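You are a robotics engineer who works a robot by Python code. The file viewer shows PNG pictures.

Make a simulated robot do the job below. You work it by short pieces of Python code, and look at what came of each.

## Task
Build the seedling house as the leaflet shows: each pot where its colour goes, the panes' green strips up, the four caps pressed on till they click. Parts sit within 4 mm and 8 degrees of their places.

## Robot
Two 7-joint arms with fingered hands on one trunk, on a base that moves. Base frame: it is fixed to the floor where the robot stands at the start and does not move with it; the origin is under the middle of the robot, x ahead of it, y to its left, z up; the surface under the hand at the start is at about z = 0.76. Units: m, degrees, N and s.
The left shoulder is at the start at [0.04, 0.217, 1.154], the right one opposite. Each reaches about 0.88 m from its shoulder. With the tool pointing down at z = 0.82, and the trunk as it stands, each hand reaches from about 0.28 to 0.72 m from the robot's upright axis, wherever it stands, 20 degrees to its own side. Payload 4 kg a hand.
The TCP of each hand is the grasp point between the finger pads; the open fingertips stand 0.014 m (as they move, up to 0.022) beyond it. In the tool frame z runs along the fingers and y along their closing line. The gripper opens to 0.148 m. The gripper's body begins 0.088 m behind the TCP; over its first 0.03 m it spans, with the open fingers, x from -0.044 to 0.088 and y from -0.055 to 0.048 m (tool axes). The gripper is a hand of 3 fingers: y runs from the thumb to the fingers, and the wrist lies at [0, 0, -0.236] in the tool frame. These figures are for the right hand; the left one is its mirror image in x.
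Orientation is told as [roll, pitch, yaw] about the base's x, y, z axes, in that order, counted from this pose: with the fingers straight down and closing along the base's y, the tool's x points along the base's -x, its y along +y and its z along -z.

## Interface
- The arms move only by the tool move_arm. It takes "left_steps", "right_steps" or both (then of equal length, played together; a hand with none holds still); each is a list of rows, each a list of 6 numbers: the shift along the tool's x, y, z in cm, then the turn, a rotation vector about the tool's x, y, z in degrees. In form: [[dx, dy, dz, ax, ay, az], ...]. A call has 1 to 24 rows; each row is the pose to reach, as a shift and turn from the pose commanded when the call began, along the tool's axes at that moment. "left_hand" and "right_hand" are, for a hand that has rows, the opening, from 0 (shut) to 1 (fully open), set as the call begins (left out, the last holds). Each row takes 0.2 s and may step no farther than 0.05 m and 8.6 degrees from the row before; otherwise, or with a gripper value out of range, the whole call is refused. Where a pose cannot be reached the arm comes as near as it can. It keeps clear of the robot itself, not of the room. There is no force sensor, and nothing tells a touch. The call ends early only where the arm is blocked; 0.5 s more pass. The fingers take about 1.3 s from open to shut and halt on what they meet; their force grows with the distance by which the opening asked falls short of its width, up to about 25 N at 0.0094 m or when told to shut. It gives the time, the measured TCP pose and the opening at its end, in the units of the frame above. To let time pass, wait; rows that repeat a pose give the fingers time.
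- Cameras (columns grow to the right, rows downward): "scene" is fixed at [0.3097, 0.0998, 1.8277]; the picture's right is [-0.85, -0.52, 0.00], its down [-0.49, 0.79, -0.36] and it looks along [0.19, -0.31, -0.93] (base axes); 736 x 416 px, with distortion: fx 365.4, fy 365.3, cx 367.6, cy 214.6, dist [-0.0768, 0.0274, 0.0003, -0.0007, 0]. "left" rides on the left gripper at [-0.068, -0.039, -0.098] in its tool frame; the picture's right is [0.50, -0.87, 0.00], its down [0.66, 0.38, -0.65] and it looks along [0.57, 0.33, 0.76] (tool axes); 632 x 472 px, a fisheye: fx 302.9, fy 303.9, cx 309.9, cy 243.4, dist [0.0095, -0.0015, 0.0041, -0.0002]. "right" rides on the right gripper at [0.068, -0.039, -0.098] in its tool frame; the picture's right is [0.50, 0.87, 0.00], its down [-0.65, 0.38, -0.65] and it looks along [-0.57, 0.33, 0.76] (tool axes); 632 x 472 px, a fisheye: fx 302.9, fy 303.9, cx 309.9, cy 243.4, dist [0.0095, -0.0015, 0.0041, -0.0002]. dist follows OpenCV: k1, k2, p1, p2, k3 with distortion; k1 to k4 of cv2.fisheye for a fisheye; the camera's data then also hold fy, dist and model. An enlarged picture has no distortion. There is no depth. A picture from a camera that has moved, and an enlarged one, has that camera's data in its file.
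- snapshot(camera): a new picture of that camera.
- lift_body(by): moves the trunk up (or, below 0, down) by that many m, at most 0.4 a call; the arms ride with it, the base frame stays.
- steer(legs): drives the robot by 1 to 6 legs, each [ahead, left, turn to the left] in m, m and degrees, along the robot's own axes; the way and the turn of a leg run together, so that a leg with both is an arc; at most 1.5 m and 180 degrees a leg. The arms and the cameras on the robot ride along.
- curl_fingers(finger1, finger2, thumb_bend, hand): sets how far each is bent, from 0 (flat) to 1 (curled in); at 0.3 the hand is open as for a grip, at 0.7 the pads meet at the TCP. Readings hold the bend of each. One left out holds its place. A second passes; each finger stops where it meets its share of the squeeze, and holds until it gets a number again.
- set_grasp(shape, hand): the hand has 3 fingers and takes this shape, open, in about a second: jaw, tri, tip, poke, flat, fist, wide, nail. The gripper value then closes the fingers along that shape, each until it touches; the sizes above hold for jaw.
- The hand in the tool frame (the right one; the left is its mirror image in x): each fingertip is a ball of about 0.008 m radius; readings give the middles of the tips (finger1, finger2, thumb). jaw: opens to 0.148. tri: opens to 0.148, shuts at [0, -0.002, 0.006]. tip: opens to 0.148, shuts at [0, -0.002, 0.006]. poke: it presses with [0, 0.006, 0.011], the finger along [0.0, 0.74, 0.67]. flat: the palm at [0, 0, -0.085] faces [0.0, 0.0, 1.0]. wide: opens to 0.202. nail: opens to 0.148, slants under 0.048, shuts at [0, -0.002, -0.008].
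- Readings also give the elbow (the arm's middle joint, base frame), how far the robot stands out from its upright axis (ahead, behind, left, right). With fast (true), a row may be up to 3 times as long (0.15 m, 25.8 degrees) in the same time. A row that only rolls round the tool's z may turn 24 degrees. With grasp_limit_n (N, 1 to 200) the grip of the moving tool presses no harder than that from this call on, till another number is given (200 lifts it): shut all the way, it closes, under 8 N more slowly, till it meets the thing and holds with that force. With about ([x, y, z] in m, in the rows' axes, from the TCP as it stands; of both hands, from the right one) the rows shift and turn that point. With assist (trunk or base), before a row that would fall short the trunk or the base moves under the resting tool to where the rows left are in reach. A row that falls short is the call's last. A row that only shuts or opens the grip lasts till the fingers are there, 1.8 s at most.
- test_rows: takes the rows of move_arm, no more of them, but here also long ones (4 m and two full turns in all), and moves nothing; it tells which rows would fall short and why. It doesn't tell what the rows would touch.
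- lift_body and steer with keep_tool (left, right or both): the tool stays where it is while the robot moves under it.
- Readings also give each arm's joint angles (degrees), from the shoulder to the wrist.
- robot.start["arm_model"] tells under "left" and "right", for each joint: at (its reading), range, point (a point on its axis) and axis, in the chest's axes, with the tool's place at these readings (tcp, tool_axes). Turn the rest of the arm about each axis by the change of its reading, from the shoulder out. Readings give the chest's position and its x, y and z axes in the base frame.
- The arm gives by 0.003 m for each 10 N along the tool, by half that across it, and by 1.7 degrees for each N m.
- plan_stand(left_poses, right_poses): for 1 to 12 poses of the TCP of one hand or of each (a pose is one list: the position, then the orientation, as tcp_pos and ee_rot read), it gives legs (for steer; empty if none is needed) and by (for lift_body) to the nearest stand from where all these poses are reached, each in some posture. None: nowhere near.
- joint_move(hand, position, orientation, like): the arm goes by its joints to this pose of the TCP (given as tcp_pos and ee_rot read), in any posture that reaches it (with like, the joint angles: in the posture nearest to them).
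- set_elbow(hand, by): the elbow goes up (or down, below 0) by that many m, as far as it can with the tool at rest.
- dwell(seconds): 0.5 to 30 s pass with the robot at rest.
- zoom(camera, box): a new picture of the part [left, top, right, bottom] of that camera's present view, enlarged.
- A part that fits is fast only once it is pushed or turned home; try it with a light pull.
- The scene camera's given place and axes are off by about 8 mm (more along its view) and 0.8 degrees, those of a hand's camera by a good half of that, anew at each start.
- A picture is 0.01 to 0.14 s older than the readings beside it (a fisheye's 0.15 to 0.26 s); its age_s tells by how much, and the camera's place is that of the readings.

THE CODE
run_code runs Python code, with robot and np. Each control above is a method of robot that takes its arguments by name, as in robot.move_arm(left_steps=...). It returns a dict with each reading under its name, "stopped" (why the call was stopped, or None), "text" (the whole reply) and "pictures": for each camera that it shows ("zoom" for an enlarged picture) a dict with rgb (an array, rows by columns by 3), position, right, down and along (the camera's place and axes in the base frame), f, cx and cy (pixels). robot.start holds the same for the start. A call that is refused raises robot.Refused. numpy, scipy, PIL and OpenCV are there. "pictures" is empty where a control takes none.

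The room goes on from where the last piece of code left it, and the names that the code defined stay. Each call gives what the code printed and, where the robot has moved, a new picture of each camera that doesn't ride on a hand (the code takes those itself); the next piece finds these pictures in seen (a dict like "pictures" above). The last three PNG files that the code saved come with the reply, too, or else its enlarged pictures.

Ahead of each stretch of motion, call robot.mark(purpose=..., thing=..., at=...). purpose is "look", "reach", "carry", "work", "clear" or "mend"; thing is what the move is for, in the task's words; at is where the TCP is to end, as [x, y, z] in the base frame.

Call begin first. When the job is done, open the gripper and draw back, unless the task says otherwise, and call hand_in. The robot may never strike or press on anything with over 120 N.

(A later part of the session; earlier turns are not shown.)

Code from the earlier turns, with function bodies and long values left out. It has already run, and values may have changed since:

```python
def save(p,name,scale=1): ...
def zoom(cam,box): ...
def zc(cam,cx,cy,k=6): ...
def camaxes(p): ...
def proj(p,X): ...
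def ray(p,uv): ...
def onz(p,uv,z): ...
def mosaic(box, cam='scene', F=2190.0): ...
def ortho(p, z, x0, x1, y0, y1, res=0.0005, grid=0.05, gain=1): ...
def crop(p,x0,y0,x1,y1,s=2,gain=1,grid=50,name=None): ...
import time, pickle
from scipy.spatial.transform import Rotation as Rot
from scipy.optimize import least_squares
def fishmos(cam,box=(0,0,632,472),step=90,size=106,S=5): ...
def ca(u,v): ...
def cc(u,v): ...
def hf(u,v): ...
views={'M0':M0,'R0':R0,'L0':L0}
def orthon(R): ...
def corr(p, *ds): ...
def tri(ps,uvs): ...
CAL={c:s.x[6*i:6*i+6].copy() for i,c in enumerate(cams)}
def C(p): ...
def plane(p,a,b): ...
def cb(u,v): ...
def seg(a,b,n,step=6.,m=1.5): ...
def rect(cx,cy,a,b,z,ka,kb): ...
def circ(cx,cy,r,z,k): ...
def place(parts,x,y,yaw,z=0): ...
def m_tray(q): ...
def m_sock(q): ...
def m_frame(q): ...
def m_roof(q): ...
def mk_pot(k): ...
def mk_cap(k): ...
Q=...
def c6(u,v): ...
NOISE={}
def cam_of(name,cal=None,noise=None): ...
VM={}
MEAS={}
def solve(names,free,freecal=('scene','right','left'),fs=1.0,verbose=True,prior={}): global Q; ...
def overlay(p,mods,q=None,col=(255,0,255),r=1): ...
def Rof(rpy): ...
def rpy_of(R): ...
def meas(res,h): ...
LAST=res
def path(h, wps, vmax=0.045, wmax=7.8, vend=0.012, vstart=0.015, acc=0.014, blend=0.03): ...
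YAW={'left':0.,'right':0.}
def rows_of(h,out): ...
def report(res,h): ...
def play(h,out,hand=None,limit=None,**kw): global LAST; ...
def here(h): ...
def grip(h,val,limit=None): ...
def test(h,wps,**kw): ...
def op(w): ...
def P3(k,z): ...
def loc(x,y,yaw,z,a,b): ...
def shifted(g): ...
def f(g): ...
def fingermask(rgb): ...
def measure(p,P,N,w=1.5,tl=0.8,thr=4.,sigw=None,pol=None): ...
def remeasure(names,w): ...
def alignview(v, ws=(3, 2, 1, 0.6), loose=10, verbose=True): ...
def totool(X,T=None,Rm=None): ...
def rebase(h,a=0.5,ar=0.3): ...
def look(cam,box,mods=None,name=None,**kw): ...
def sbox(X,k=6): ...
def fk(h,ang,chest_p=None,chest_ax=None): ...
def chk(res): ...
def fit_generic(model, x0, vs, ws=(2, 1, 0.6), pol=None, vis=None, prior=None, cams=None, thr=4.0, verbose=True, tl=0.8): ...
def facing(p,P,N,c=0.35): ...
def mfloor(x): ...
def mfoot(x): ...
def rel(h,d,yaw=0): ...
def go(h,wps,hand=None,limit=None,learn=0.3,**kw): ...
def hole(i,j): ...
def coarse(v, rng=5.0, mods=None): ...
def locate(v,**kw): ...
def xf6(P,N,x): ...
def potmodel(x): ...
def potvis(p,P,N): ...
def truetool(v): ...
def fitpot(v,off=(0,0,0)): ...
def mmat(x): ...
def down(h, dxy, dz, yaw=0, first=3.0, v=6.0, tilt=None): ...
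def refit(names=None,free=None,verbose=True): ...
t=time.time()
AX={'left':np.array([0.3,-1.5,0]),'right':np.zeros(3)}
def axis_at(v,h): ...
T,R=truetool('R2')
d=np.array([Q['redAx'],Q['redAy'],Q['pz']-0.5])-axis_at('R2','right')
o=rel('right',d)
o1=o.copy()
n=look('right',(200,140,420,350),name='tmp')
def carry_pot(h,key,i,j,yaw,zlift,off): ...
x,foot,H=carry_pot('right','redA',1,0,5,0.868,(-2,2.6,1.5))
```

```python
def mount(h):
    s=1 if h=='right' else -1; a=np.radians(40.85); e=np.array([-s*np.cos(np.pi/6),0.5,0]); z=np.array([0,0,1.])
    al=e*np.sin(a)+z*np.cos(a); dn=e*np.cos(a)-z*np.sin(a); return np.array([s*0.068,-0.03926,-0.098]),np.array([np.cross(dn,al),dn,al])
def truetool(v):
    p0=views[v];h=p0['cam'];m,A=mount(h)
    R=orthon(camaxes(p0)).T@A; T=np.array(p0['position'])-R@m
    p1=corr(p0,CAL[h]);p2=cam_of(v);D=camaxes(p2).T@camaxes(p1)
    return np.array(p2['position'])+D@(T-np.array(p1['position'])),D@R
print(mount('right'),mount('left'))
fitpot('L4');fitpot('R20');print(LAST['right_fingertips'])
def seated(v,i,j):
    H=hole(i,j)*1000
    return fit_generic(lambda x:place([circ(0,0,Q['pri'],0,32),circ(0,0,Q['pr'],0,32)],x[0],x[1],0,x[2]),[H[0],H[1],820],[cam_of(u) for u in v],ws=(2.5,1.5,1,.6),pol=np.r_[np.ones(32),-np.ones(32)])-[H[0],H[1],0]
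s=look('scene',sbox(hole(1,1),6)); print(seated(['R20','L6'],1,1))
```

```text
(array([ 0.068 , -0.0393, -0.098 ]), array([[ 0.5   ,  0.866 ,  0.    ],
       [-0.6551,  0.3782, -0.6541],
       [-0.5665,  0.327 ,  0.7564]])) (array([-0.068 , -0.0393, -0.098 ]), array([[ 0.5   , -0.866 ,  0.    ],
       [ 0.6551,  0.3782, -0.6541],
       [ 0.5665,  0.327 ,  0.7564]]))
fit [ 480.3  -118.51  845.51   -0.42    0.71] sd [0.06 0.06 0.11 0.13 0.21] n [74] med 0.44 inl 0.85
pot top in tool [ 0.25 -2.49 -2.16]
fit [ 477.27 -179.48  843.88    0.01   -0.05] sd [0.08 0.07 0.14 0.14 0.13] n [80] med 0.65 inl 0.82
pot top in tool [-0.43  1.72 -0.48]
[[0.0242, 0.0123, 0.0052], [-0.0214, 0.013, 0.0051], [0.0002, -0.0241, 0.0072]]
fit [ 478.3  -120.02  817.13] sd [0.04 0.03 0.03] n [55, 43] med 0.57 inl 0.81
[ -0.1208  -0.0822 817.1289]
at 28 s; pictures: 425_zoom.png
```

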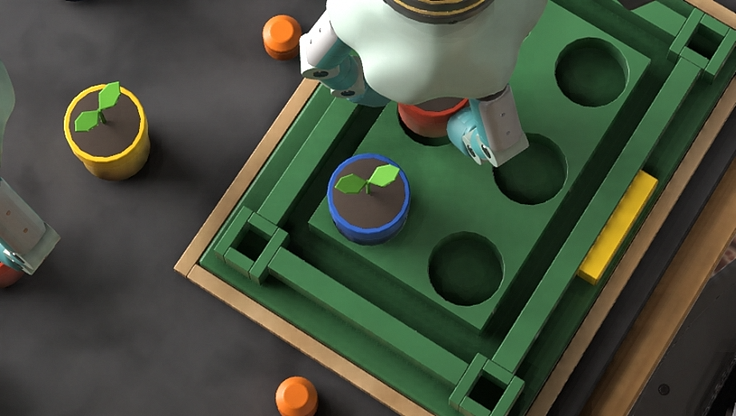

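```python
AX['right']=np.array([-1.4,0.5,0]); AX['left']=np.array([0.25,-1.6,0])
ZS=817.2
down('right',H[:2]-foot[:2],x[2]-ZS)
n=look('right',(180,120,440,350),name='tmp'); save(views[n],'b.png',0.6); fitpot('tmp'); del views['tmp']
```

```text
right t=29.0 tcp [ 0.4774 -0.1801  0.8179] [0.3, 0.0, 5.2] err mm [-0.9  0.3  1.6] deg [0.3  0.03 0.2 ] w 0.0372 stopped: None
fit [ 479.3  -178.42  815.54    1.47   -1.88] sd [0.15 0.08 0.23 0.21 0.22] n [78] med 1.62 inl 0.63
pot top in tool [-1.37  1.86  0.65]
at 29 s; pictures: scene, b.png
```

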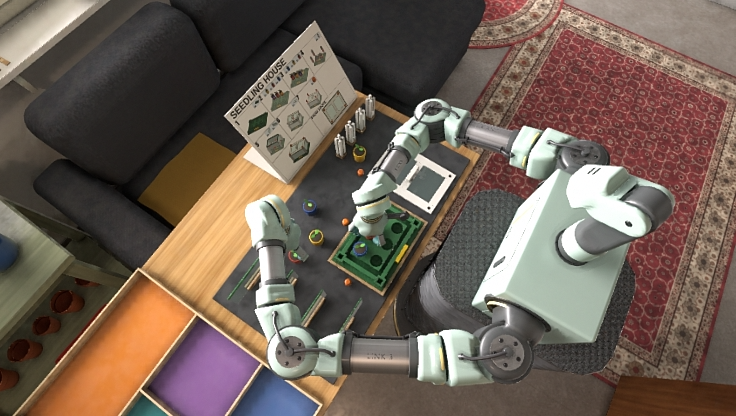

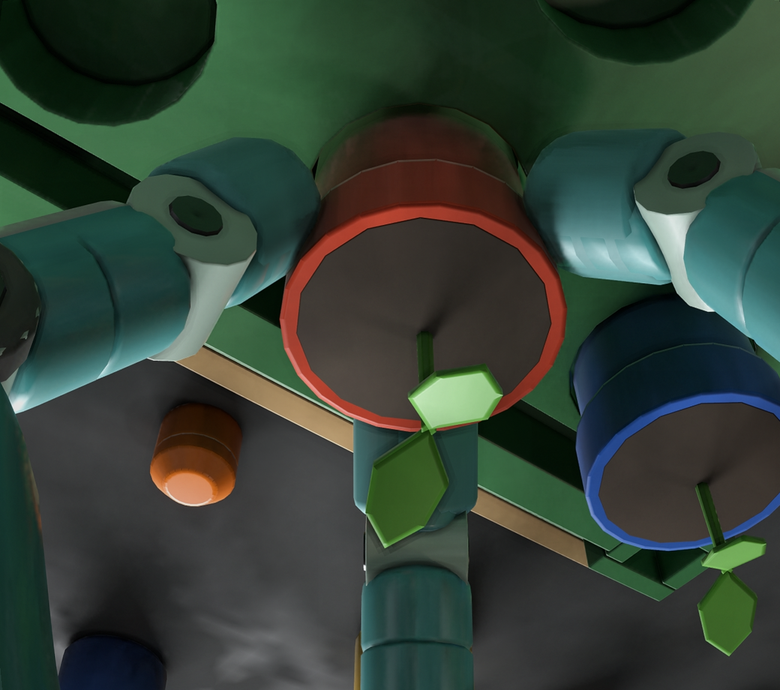

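```python
def release_to(h,thing,nxt,wps,w=0.056,zup=0.885,wn=None,**kw):
    p0=here(h)[:3]
    robot.mark(purpose='clear',thing=thing,at=[float(p0[0]),float(p0[1]),float(zup)])
    grip(h,op(w))
    robot.mark(purpose='reach',thing=nxt,at=[float(a) for a in wps[-1][0]])
    kw.setdefault('blend',0.035); kw.setdefault('vstart',0.012)
    return go(h,[([p0[0],p0[1],zup],YAW[h])]+wps,hand=wn,learn=0,**kw)
def hover_for(h,key,z,bias): return [Q[key+'x']/1000+bias[0]/1000,Q[key+'y']/1000+bias[1]/1000,z]
release_to('right','red pot','yellow pot',[(hover_for('right','yelA',0.875,(0.8,-0.6)),25)],zup=0.89)
n=look('right',(60,0,560,400),['yelA','blueA','capD','capA','frame','roof','sock','tray'],name='R3'); locate(n)
save(overlay(cam_of(n),VM[n],r=3),'a.png',0.6)
```

```text
right t=30.4 tcp [ 0.4771 -0.1811  0.8169] [0.4, 0.0, 5.3] err mm [-1.2 -0.7  0.6] deg [0.4  0.04 0.3 ] w 0.056 stopped: None
right t=33.0 tcp [ 0.6508 -0.396   0.8742] [0.1, 0.1, 25.1] err mm [-1.2 -1.2 -0.8] deg [0.05 0.13 0.1 ] w 0.0563 stopped: None
R3 offset [ 0.48  1.78  0.66 -0.    0.05 -0.07] n 185 med 0.58 inl 0.89
  true - read (world mm) [0.63 1.73 0.66]
at 33 s; pictures: scene, a.png
```

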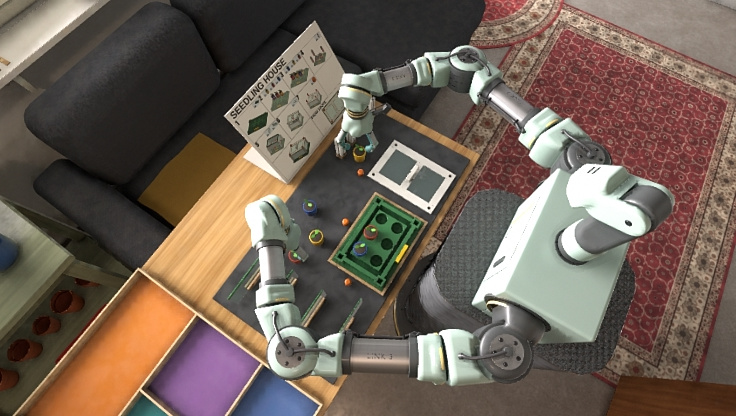

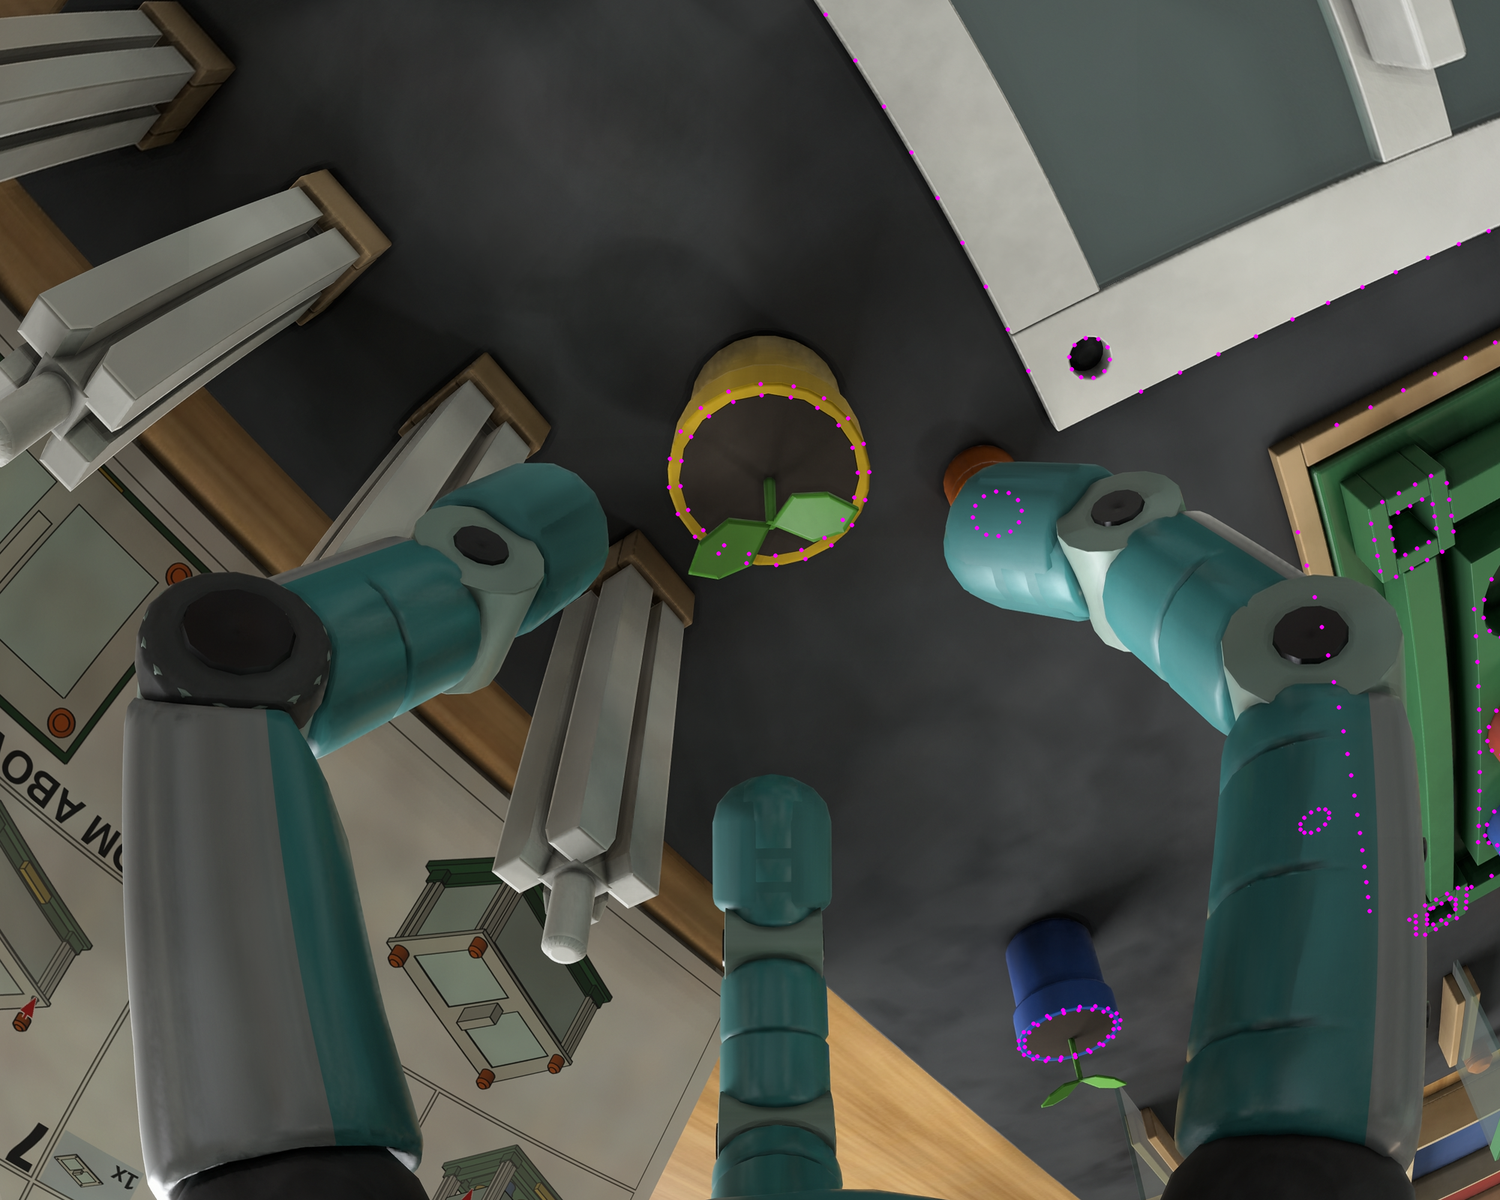

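```python
crop(views['R3'],750,850,1250,1650,1.7,1.5,name='a.png'); crop(views['R3'],0,250,700,850,2,1.5,name='b.png');
```

```text
at 33 s; pictures: a.png, b.png
```

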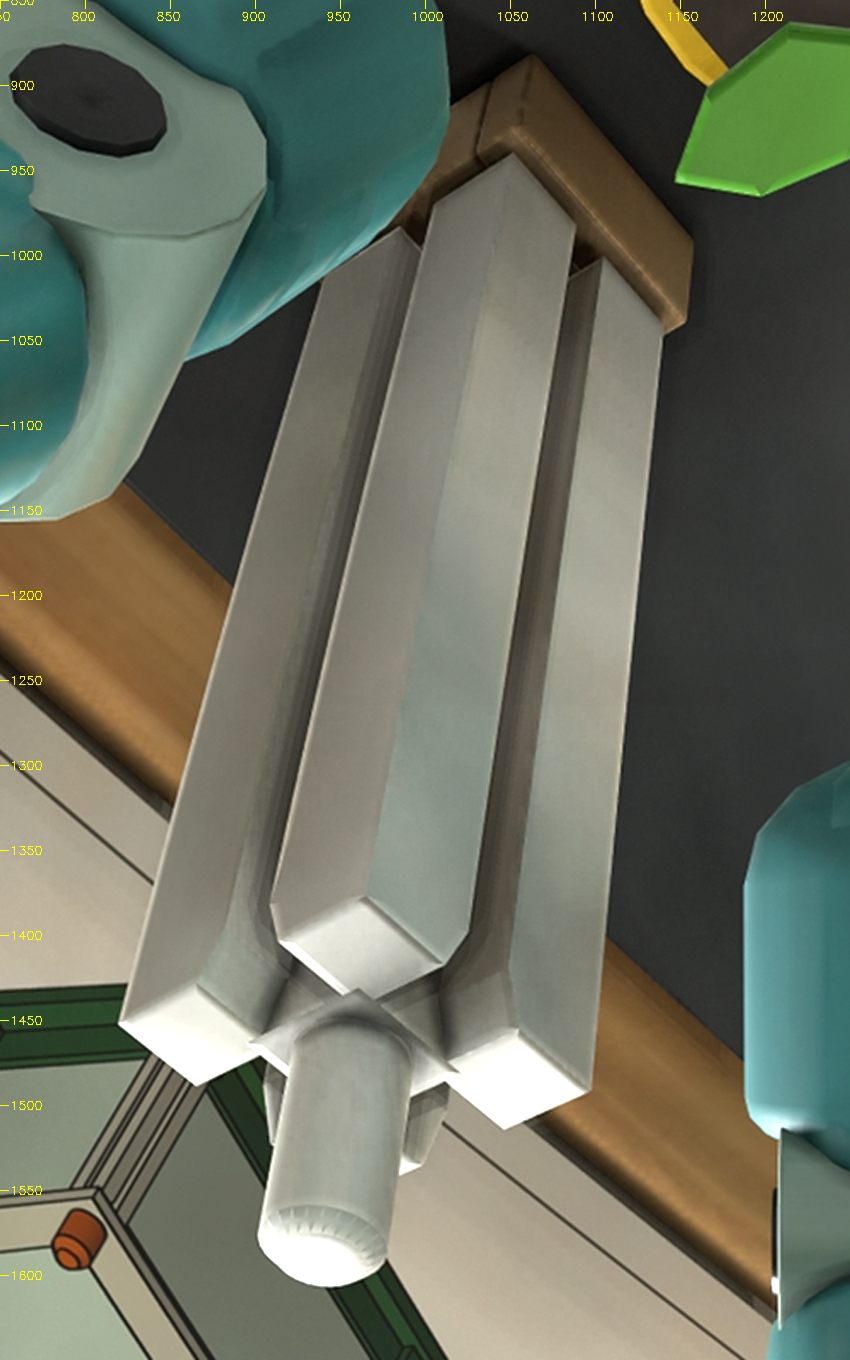

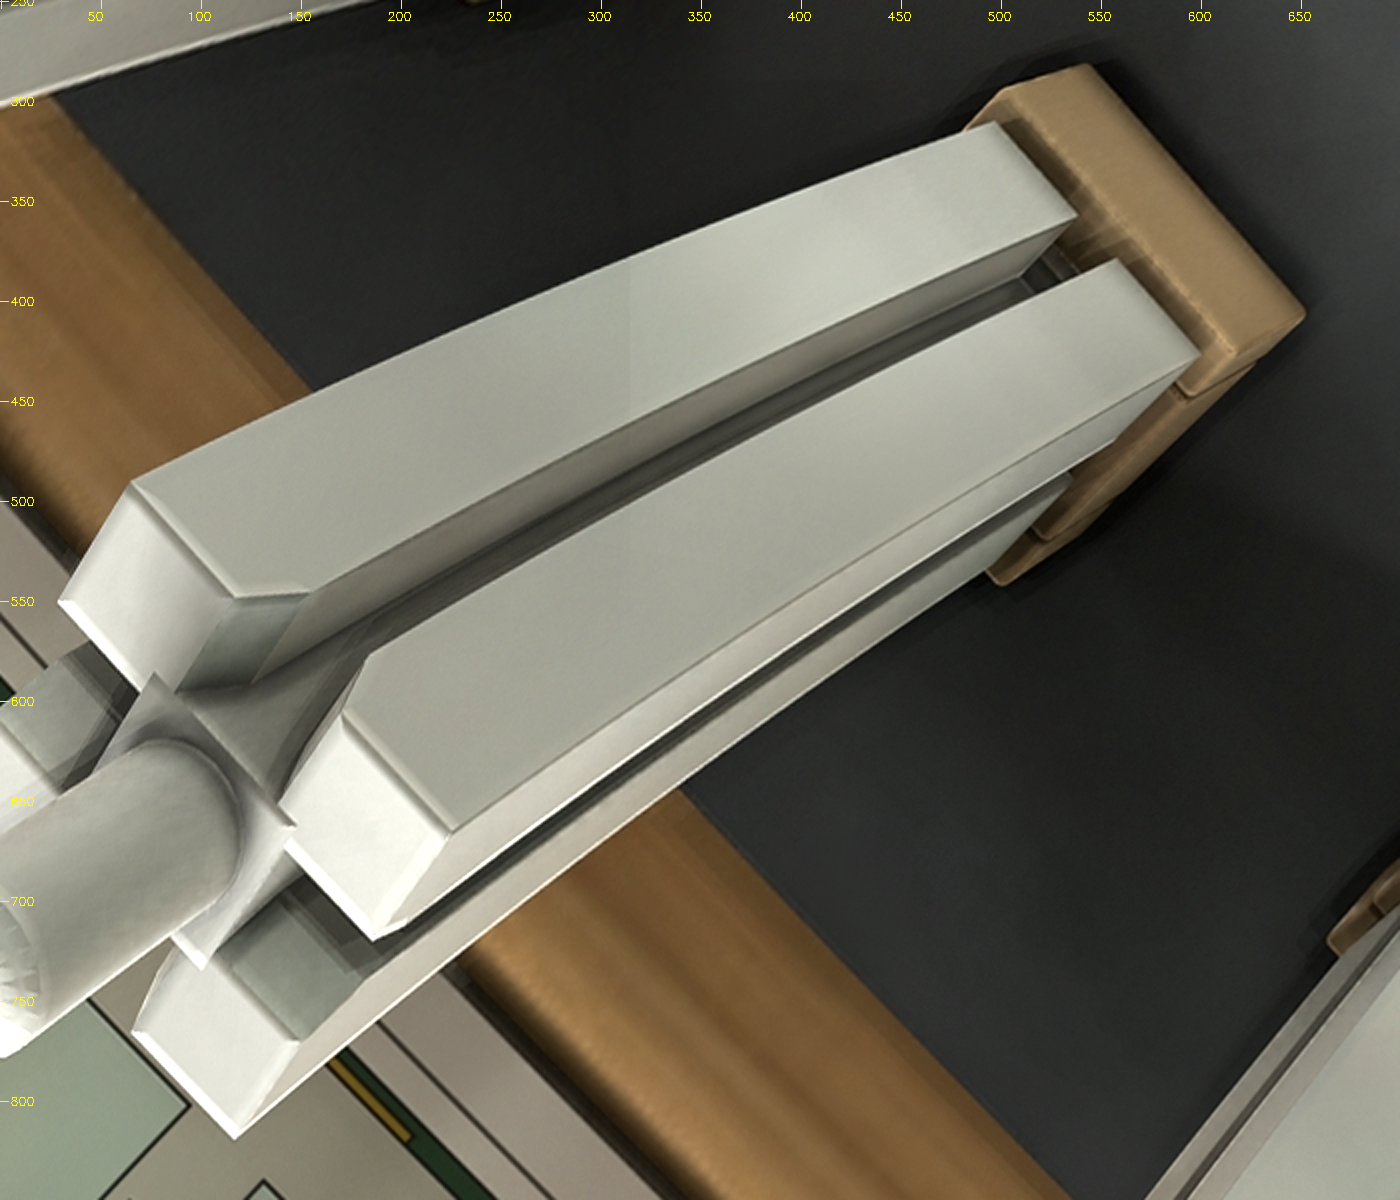

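```python
def c3(u,v): return (750+(u+.5)/1.7-.5,850+(v+.5)/1.7-.5)
def f(x):
    X,Y,Z,yaw,a,g,gt,ch,L,ph=x
    def P(u,v,w): return loc(X,Y,yaw,Z+w,u,v)
    pr=[(P(-a,-a,0),c3(367,897)),(P(a,-a,0),c3(120,1022)),(P(-a,a,0),c3(592,1090)),(P(-a,-a,-L),c3(513,153)),(P(a,-a,-L),c3(321,283)),(P(-a,a,-L),c3(662,335)),
    (P(-g,-a,-L),c3(433,205)),(P(g,-a,-L),c3(402,228)),(P(-a,-g,-L),c3(575,226)),(P(-a,g,-L),c3(604,259)),(P(-gt,-a,0),c3(279,938)),(P(gt,-a,0),c3(198,983)),(P(-g,-a,-ch),c3(272,902)),(P(-a,-g,-ch),c3(470,930)),(P(-a,-gt,0),c3(445,963)),(P(-a,gt,0),c3(519,1030)),(P(-a,g,-ch),c3(509,972)),(P(0,0,ph),c3(322,1260))]
    pm=[(P(-a,a,0),cb(163,953)),(P(a,a,0),cb(60,897)),(P(-a,-a,0),cb(240,865)),(P(-a,a,-L),cb(202,1213)),(P(0,0,ph),cb(143,825))]
    return np.r_[np.ravel([proj(cam_of('R3'),X_)[0]-u for X_,u in pr])/2,np.ravel([proj(cam_of('M0'),X_)[0]-u for X_,u in pm])]
s=least_squares(f,[709,-373,864,-1,12,2.5,4.5,4,85,20],diff_step=1e-5); print(s.x.round(2),s.fun.round(1))
```

```text
[ 709.64 -373.18  867.98   -1.24   10.96    2.07    3.65    3.88   86.94   15.99] [ 0.1 -0.7 -0.5  0.  -0.   0.1  0.3  0.9  0.9 -1.2  0.7 -1.6  0.6  0.5 -0.8  0.6  0.4  0.6  0.2  0.5  0.3  0.4 -0.3 -0.3 -0.2  0.4 -0.4  0.5  0.2  0.1  0.4
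 -0.4  0.3 -1.  -0.4 -0.1  0.8  0.2 -0.3 -1.  -0.8 -1.5 -1.  -0.1 -0.5 -0.1]
at 33 s; pictures: none, as the robot has not moved
```

```python
PD=np.array([10.96,2.07,3.65,3.88,86.94])
def postlocal(d):
    a,g,gt,ch,L=d;P=[];N=[];F=[]
    for k in range(4):
        c,s=np.cos(k*np.pi/2),np.sin(k*np.pi/2);n=np.array([c,s,0]);t=np.array([-s,c,0]);z=np.array([0,0,1.])
        for w in np.linspace(ch+3,L-3,14):
            P.append(a*n+a*t-w*z);N.append(np.r_[(n+t)/2**.5,z]);F.append(np.r_[n,t])
            for sg in(1,-1): P.append(a*n+sg*g*t-w*z);N.append(np.r_[-sg*t,z]);F.append(np.r_[n,n])
        for sg in(1,-1):
            for u in(.25,.5,.75):
                P.append(a*n+sg*(g+u*(a-g))*t-L*z);N.append(np.r_[-z,t]);F.append(np.r_[n,n])
                P.append(a*n+sg*(gt+u*(a-gt))*t);N.append(np.r_[n,t]);F.append(np.r_[z,z])
                P.append((gt+u*(a-gt))*n+sg*gt*t);N.append(np.r_[-sg*t,n]);F.append(np.r_[z,z])
    return np.array(P),np.array(N),np.array(F)
PL=postlocal(PD)
def postmodel(x,d=None):
    P,N,F=PL if d is None else postlocal(d); return xf6(P,N,np.array(x[:6]))
def postvis_for(x):
    R=Rot.from_euler('xyz',x[3:6],degrees=True).as_matrix();F=PL[2]
    def vis(p,P,N):
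        d=np.array(p['position'])-P;d/=np.linalg.norm(d,axis=1)[:,None]
        return np.maximum((F[:,:3]@R.T*d).sum(1),(F[:,3:]@R.T*d).sum(1))>0.06
    return vis
POST=[]
x0=[709.64,-373.18,867.98,0,0,-1.24]
xx=fit_generic(lambda x:postmodel(x[:6],x[6:]),np.r_[x0,PD],[cam_of(v) for v in('R3','M0','R1','R0','R2')],ws=(1,.6,.4),vis=postvis_for(x0),thr=2)
PD=xx[6:];PL=postlocal(PD)
for k in range(4):
    x0=np.r_[xx[:2]+k*np.array([-1.0,-59.7]),xx[2],0,0,-1.1]
    POST.append(fit_generic(postmodel,x0,[cam_of(v) for v in('R3','M0','R1')],ws=(2,1,.6,.4),vis=postvis_for(x0),thr=2,prior=[5,5,1,.5,.5,2]))
save(overlay(cam_of('R1'),[postmodel(x)[0] for x in POST])[880:1450,420:1150],'a.png',2)
```

```text
fit [ 709.87 -373.09  867.98   -0.08    0.07   -1.13   10.99    1.96    3.64    5.7    87.64] sd [ 0.04  0.02  0.04  0.03  0.04  0.09  0.01  0.02  0.03 19.99  0.09] n [145, 158, 156, 110, 76] med 0.30 inl 0.92
fit [ 709.83 -373.12  868.03   -0.07    0.05   -1.15] sd [0.04 0.04 0.05 0.03 0.04 0.1 ] n [145, 158, 156] med 0.25 inl 0.94
fit [ 708.81 -432.95  868.03    0.      0.11   -1.05] sd [0.06 0.03 0.07 0.03 0.05 0.1 ] n [85, 158, 156] med 0.28 inl 0.96
fit [ 707.68 -492.69  867.99   -0.04    0.07   -1.07] sd [0.05 0.02 0.06 0.02 0.04 0.09] n [148, 158, 157] med 0.26 inl 0.95
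fit [ 706.6  -552.47  868.06   -0.04    0.07   -0.99] sd [0.05 0.04 0.08 0.04 0.05 0.12] n [76, 158, 110] med 0.31 inl 0.89
at 33 s; pictures: a.png
```

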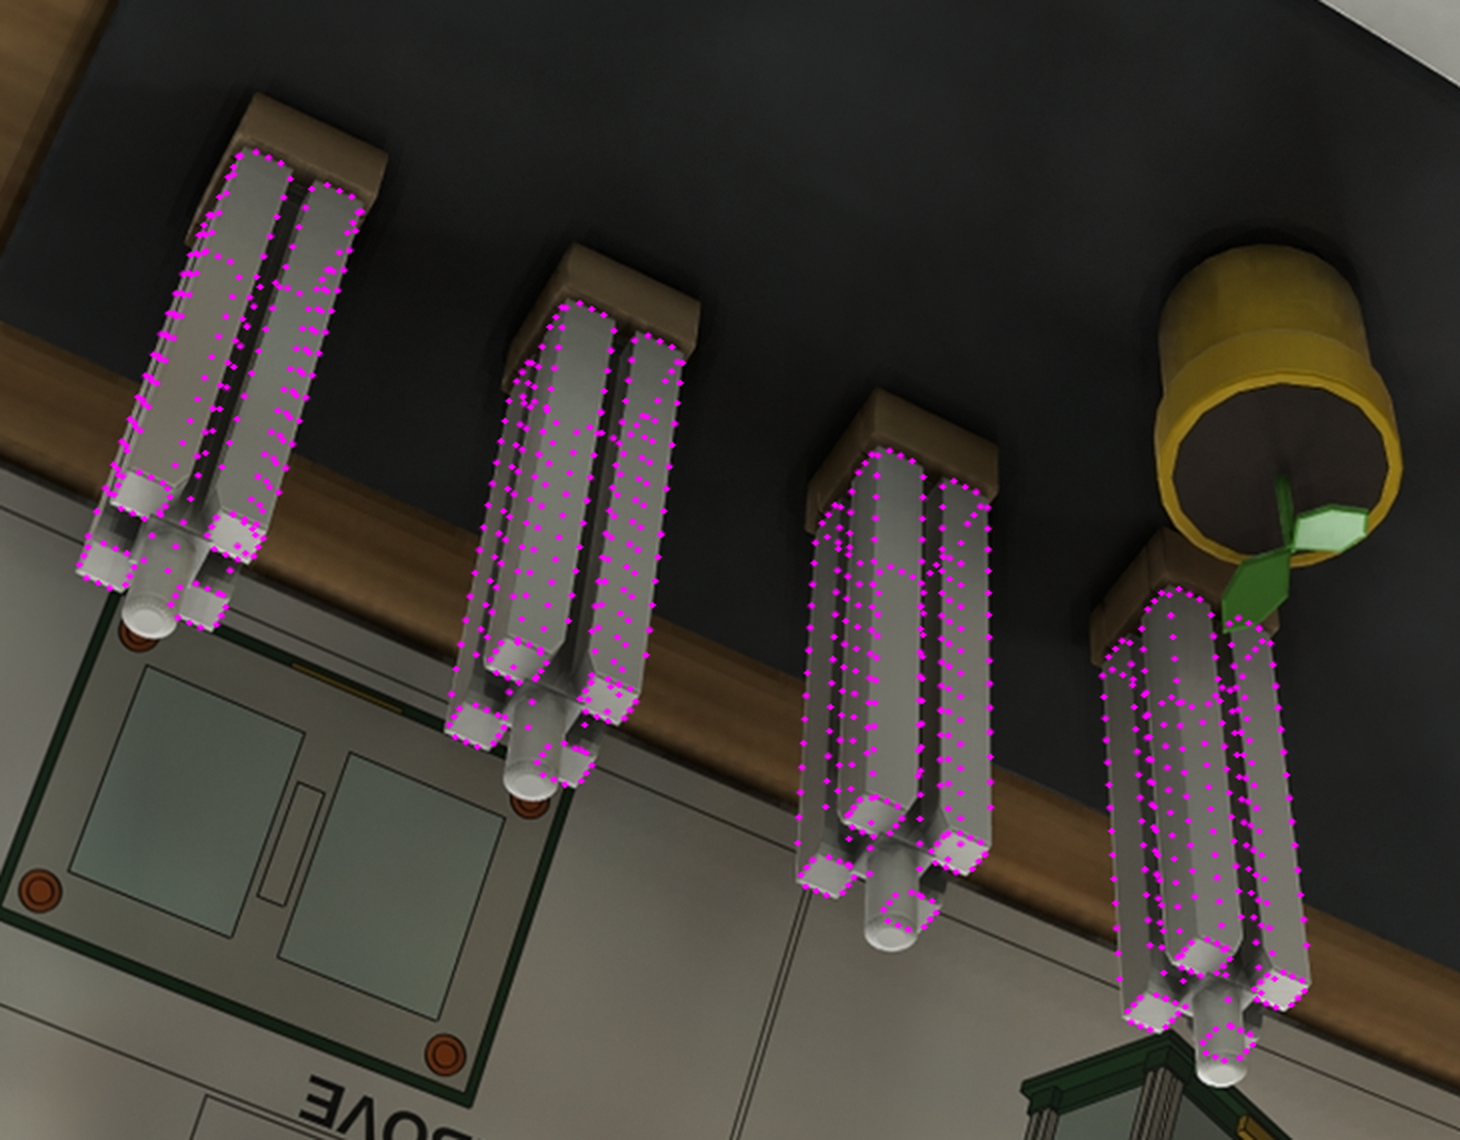

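```python
def pick_pot(h,key,v,yaw):
    d=P3(key,'pz')*1000-[0,0,1.0]-axis_at(v,h); print('move',d)
    o=rel(h,d); o1=o.copy(); o1[2]+=0.04
    go(h,[(o1[:3],yaw),(o[:3],yaw)],blend=0.01,vend=0.008,vstart=0.012,learn=0)
    n=look(h,(200,140,420,350),name='tmp'); x,_=fitpot('tmp'); save(views[n],'c.png',0.6)
    T,R=truetool('tmp'); off=(x[:3]-T*1000)@R-AX[h]; del views['tmp']
    if np.hypot(*off[:2])>3.5: raise RuntimeError('pot off centre %s'%off)
    play(h,np.array([here(h)]*3),hand=0.0,limit=10); print(LAST[h+'_fingertips'])
    return off+AX[h]
off=pick_pot('right','yelA','R3',25)
x,foot,H=carry_pot('right','yelA',1,-1,15,0.868,off)
```

```text
move [ -1.3358  -1.3529 -65.5415]
right t=34.4 tcp [ 0.6493 -0.3977  0.8084] [0.1, 0.1, 25.1] err mm [-1.3 -1.6 -1.1] deg [0.05 0.13 0.1 ] w 0.0563 stopped: None
fit [ 651.64 -396.3   808.2    -0.16    0.17] sd [0.05 0.06 0.11 0.11 0.13] n [83] med 0.26 inl 0.84
pot top in tool [-1.1   1.09 -0.36]
right t=36.6 tcp [ 0.6489 -0.3978  0.8082] [0.1, 0.1, 25.1] err mm [-1.7 -1.7 -1.3] deg [0.05 0.13 0.1 ] w 0.0362 stopped: None
[[0.0214, 0.013, 0.0048], [-0.0228, 0.0135, 0.0054], [-0.0002, -0.024, 0.0059]]
right t=39.1 tcp [ 0.4744 -0.2418  0.8416] [0.3, -0.1, 15.2] err mm [-1.3 -0.4 -2.4] deg [ 0.32 -0.02  0.2 ] w 0.0362 stopped: None
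R25 offset [ 0.14  2.44 -1.75  0.05  0.1   0.06] n 165 med 0.47 inl 0.84
  true - read (world mm) [0.39 0.59 2.93]
fit [ 476.49 -237.6   845.86   -0.18    0.75] sd [0.06 0.06 0.11 0.11 0.12] n [82] med 0.31 inl 0.87
pot top in tool [-1.97  2.18 -1.19]
foot-hole [-0.3168  1.6758 15.6634]
at 39 s; pictures: scene, c.png, a.png
```

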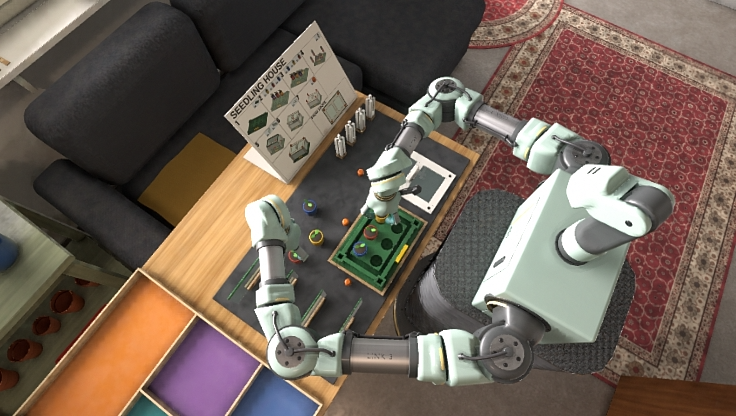

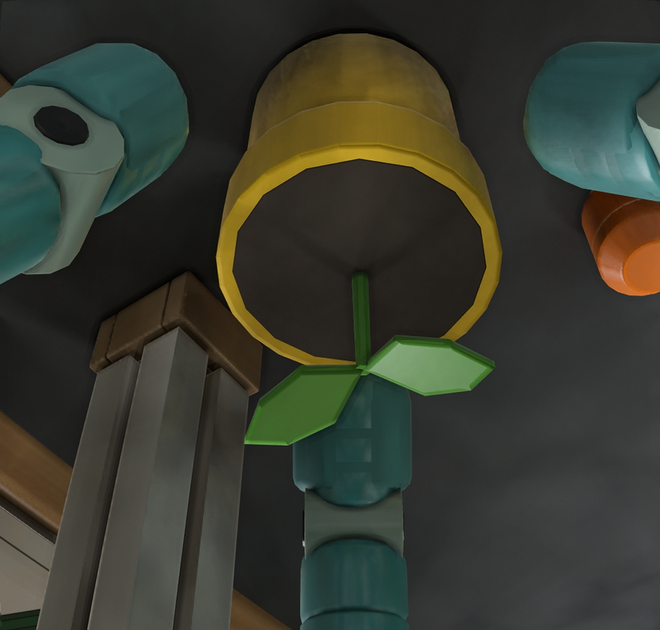

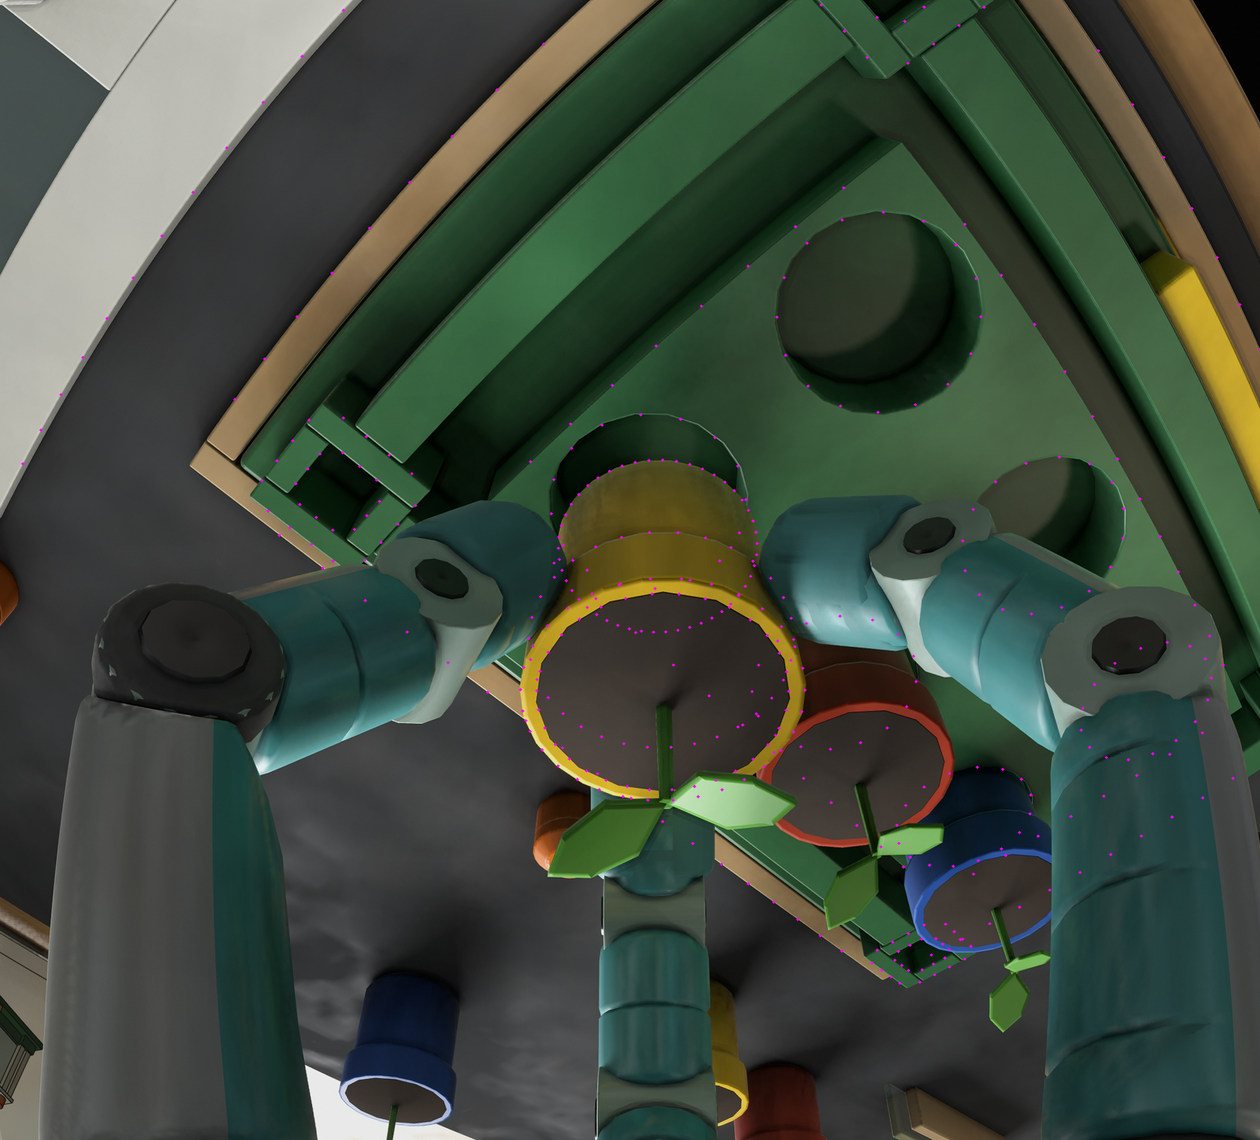

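```python
def seat_pot(h,x,foot,H):
    down(h,H[:2]-foot[:2],x[2]-ZS)
    n=look(h,(140,60,480,350),['tray','sock','frame']); locate(n); p=cam_of(n); save(views[n],'b.png',0.5)
    y=fit_generic(lambda x:place([circ(0,0,Q['pri'],0,32),circ(0,0,Q['pr'],0,32)],x[0],x[1],0,x[2]),[H[0],H[1],ZS],[p],ws=(2.5,1.5,1,.6),pol=np.r_[np.ones(32),-np.ones(32)])
    print('rim - seat',y-[H[0],H[1],ZS]); return y-[H[0],H[1],ZS]
seat_pot('right',x,foot,H)
test('right',[([0.476,-0.239,0.90],15),([0.70,-0.368,0.93],170),([0.7098,-0.3731,0.915],179),([0.7098,-0.3731,0.854],179)])
```

```text
right t=40.7 tcp [ 0.4746 -0.244   0.8164] [0.3, -0.1, 15.2] err mm [-1.5 -1.   1.1] deg [ 0.32 -0.02  0.2 ] w 0.0366 stopped: None
R26 offset [ 1.11  2.18 -1.73  0.19  0.07  0.08] n 90 med 0.59 inl 0.78
  true - read (world mm) [-0.44  1.13  2.74]
fit [ 476.45 -240.14  817.99] sd [0.09 0.09 0.14] n [60] med 0.53 inl 0.78
rim - seat [ 0.1767 -0.7387  0.789 ]
24 every row is in reach
right fingertips at the last pose, as now bent (base frame): [[0.731, -0.387, 0.848], [0.686, -0.386, 0.848], [0.709, -0.35, 0.848]]
at 41 s; pictures: scene, b.png
```

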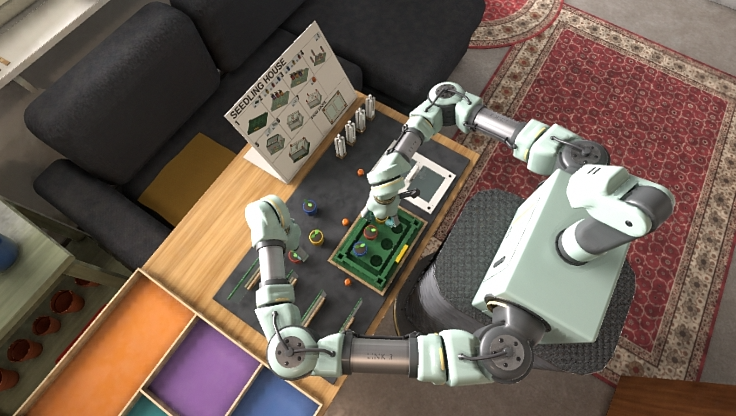

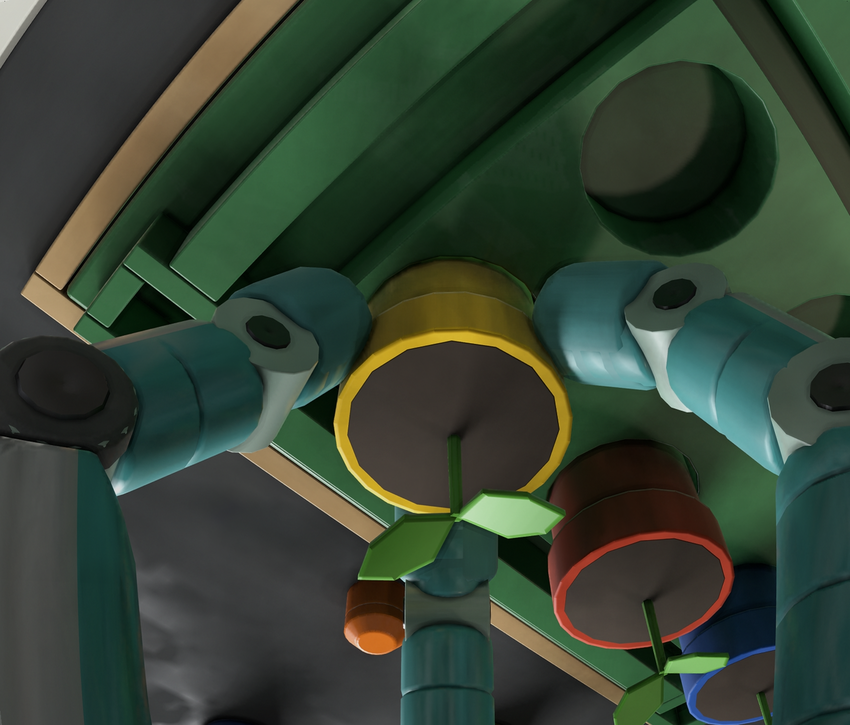

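```python
release_to('right','yellow pot','post',[([0.7098,-0.3731,0.918],179)],zup=0.915)
n=look('left',(100,0,520,380),['redB','yelB','blueA','capA','capB','frame','sock'],name='L7'); locate(n)
save(overlay(cam_of(n),VM[n],r=3),'a.png',0.5)
```

```text
right t=41.9 tcp [ 0.475  -0.2435  0.8151] [0.3, -0.1, 15.2] err mm [-1.1 -0.5 -0.2] deg [ 0.32 -0.02  0.2 ] w 0.0567 stopped: None
right t=45.0 tcp [ 0.5816 -0.3022  0.9166] [0.2, -0.1, 90.2] err mm [-1.2  0.2  0.2] deg [0.1  0.2  0.34] w 0.057 stopped: None
right t=48.1 tcp [ 0.7098 -0.3737  0.9169] [-0.3, 0.0, 178.9] err mm [ 0.  -0.6 -1.1] deg [ 0.3  -0.01 -0.1 ] w 0.057 stopped: None
L7 offset [-1.39 -0.07  0.53  0.    0.05  0.01] n 142 med 0.48 inl 0.85
  true - read (world mm) [-1.13 -0.86 -0.45]
at 48 s; pictures: scene, a.png
```

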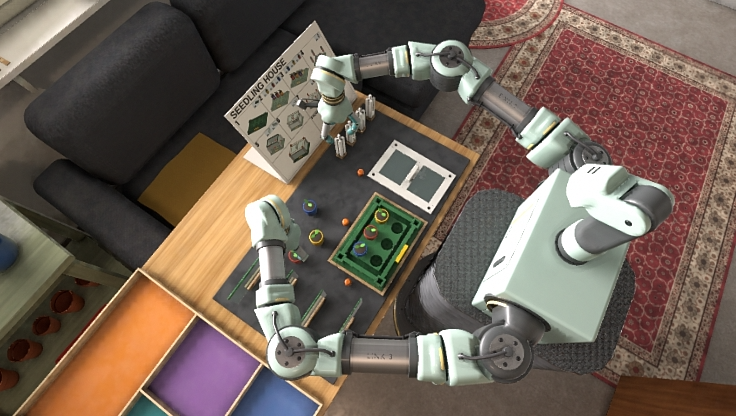

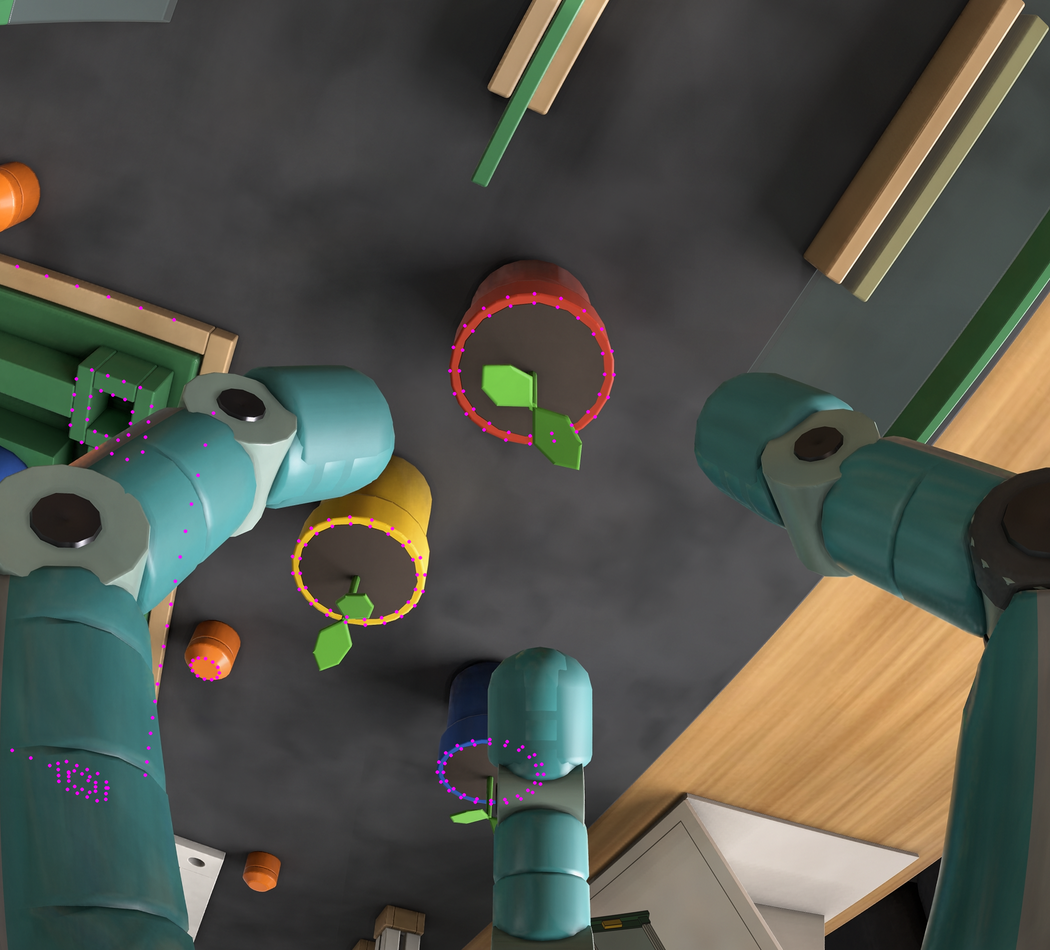

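```python
_path=path
def path(h,wps,**kw):
    out=_path(h,wps,**kw)
    if len(out)>24:
        k2=dict(kw); k2.update(vmax=0.048,wmax=8.45,acc=0.022,vstart=max(kw.get('vstart',0.015),0.018),vend=max(kw.get('vend',0.012),0.012))
        o2=_path(h,wps,**k2)
        if len(o2)<=24: return o2
    return out
robot.mark(purpose='reach',thing='red pot',at=[0.628,-0.008,0.809])
off=pick_pot('left','redB','L7',145)
x,foot,H=carry_pot('left','redB',-1,1,145,0.908,off)
```

```text
move [ -1.223   -0.3094 -77.134 ]
left t=49.6 tcp [ 0.6278 -0.0087  0.8112] [0.0, 0.1, 145.1] err mm [0.6 0.4 0.6] deg [-0.06 -0.08  0.1 ] w 0.0556 stopped: None
fit [629.59  -8.14 808.22   0.1   -0.02] sd [0.06 0.07 0.14 0.1  0.15] n [82] med 0.50 inl 0.84
pot top in tool [-0.16 -0.48  1.11]
left t=51.3 tcp [ 0.6279 -0.0088  0.8113] [0.0, 0.1, 145.0] err mm [0.7 0.3 0.7] deg [-0.06 -0.08 -0.  ] w 0.0362 stopped: None
[[-0.0217, 0.0118, 0.0062], [0.0219, 0.0118, 0.0069], [0.0, -0.0249, 0.0048]]
left t=54.2 tcp [ 0.4211 -0.12    0.8465] [0.0, 0.1, 145.0] err mm [-0.7 -0.   1.4] deg [-0.06 -0.08 -0.  ] w 0.036 stopped: None
L29 offset [-0.17  0.22 -1.18  0.03  0.01  0.  ] n 204 med 0.46 inl 0.88
  true - read (world mm) [-0.41  0.48  1.04]
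fit [ 422.99 -117.71  848.3     0.22    0.26] sd [0.05 0.07 0.11 0.11 0.14] n [79] med 0.41 inl 0.90
pot top in tool [ 0.17 -1.86 -1.47]
foot-hole [ 0.1657  1.3831 18.1002]
at 54 s; pictures: scene, c.png, a.png
```

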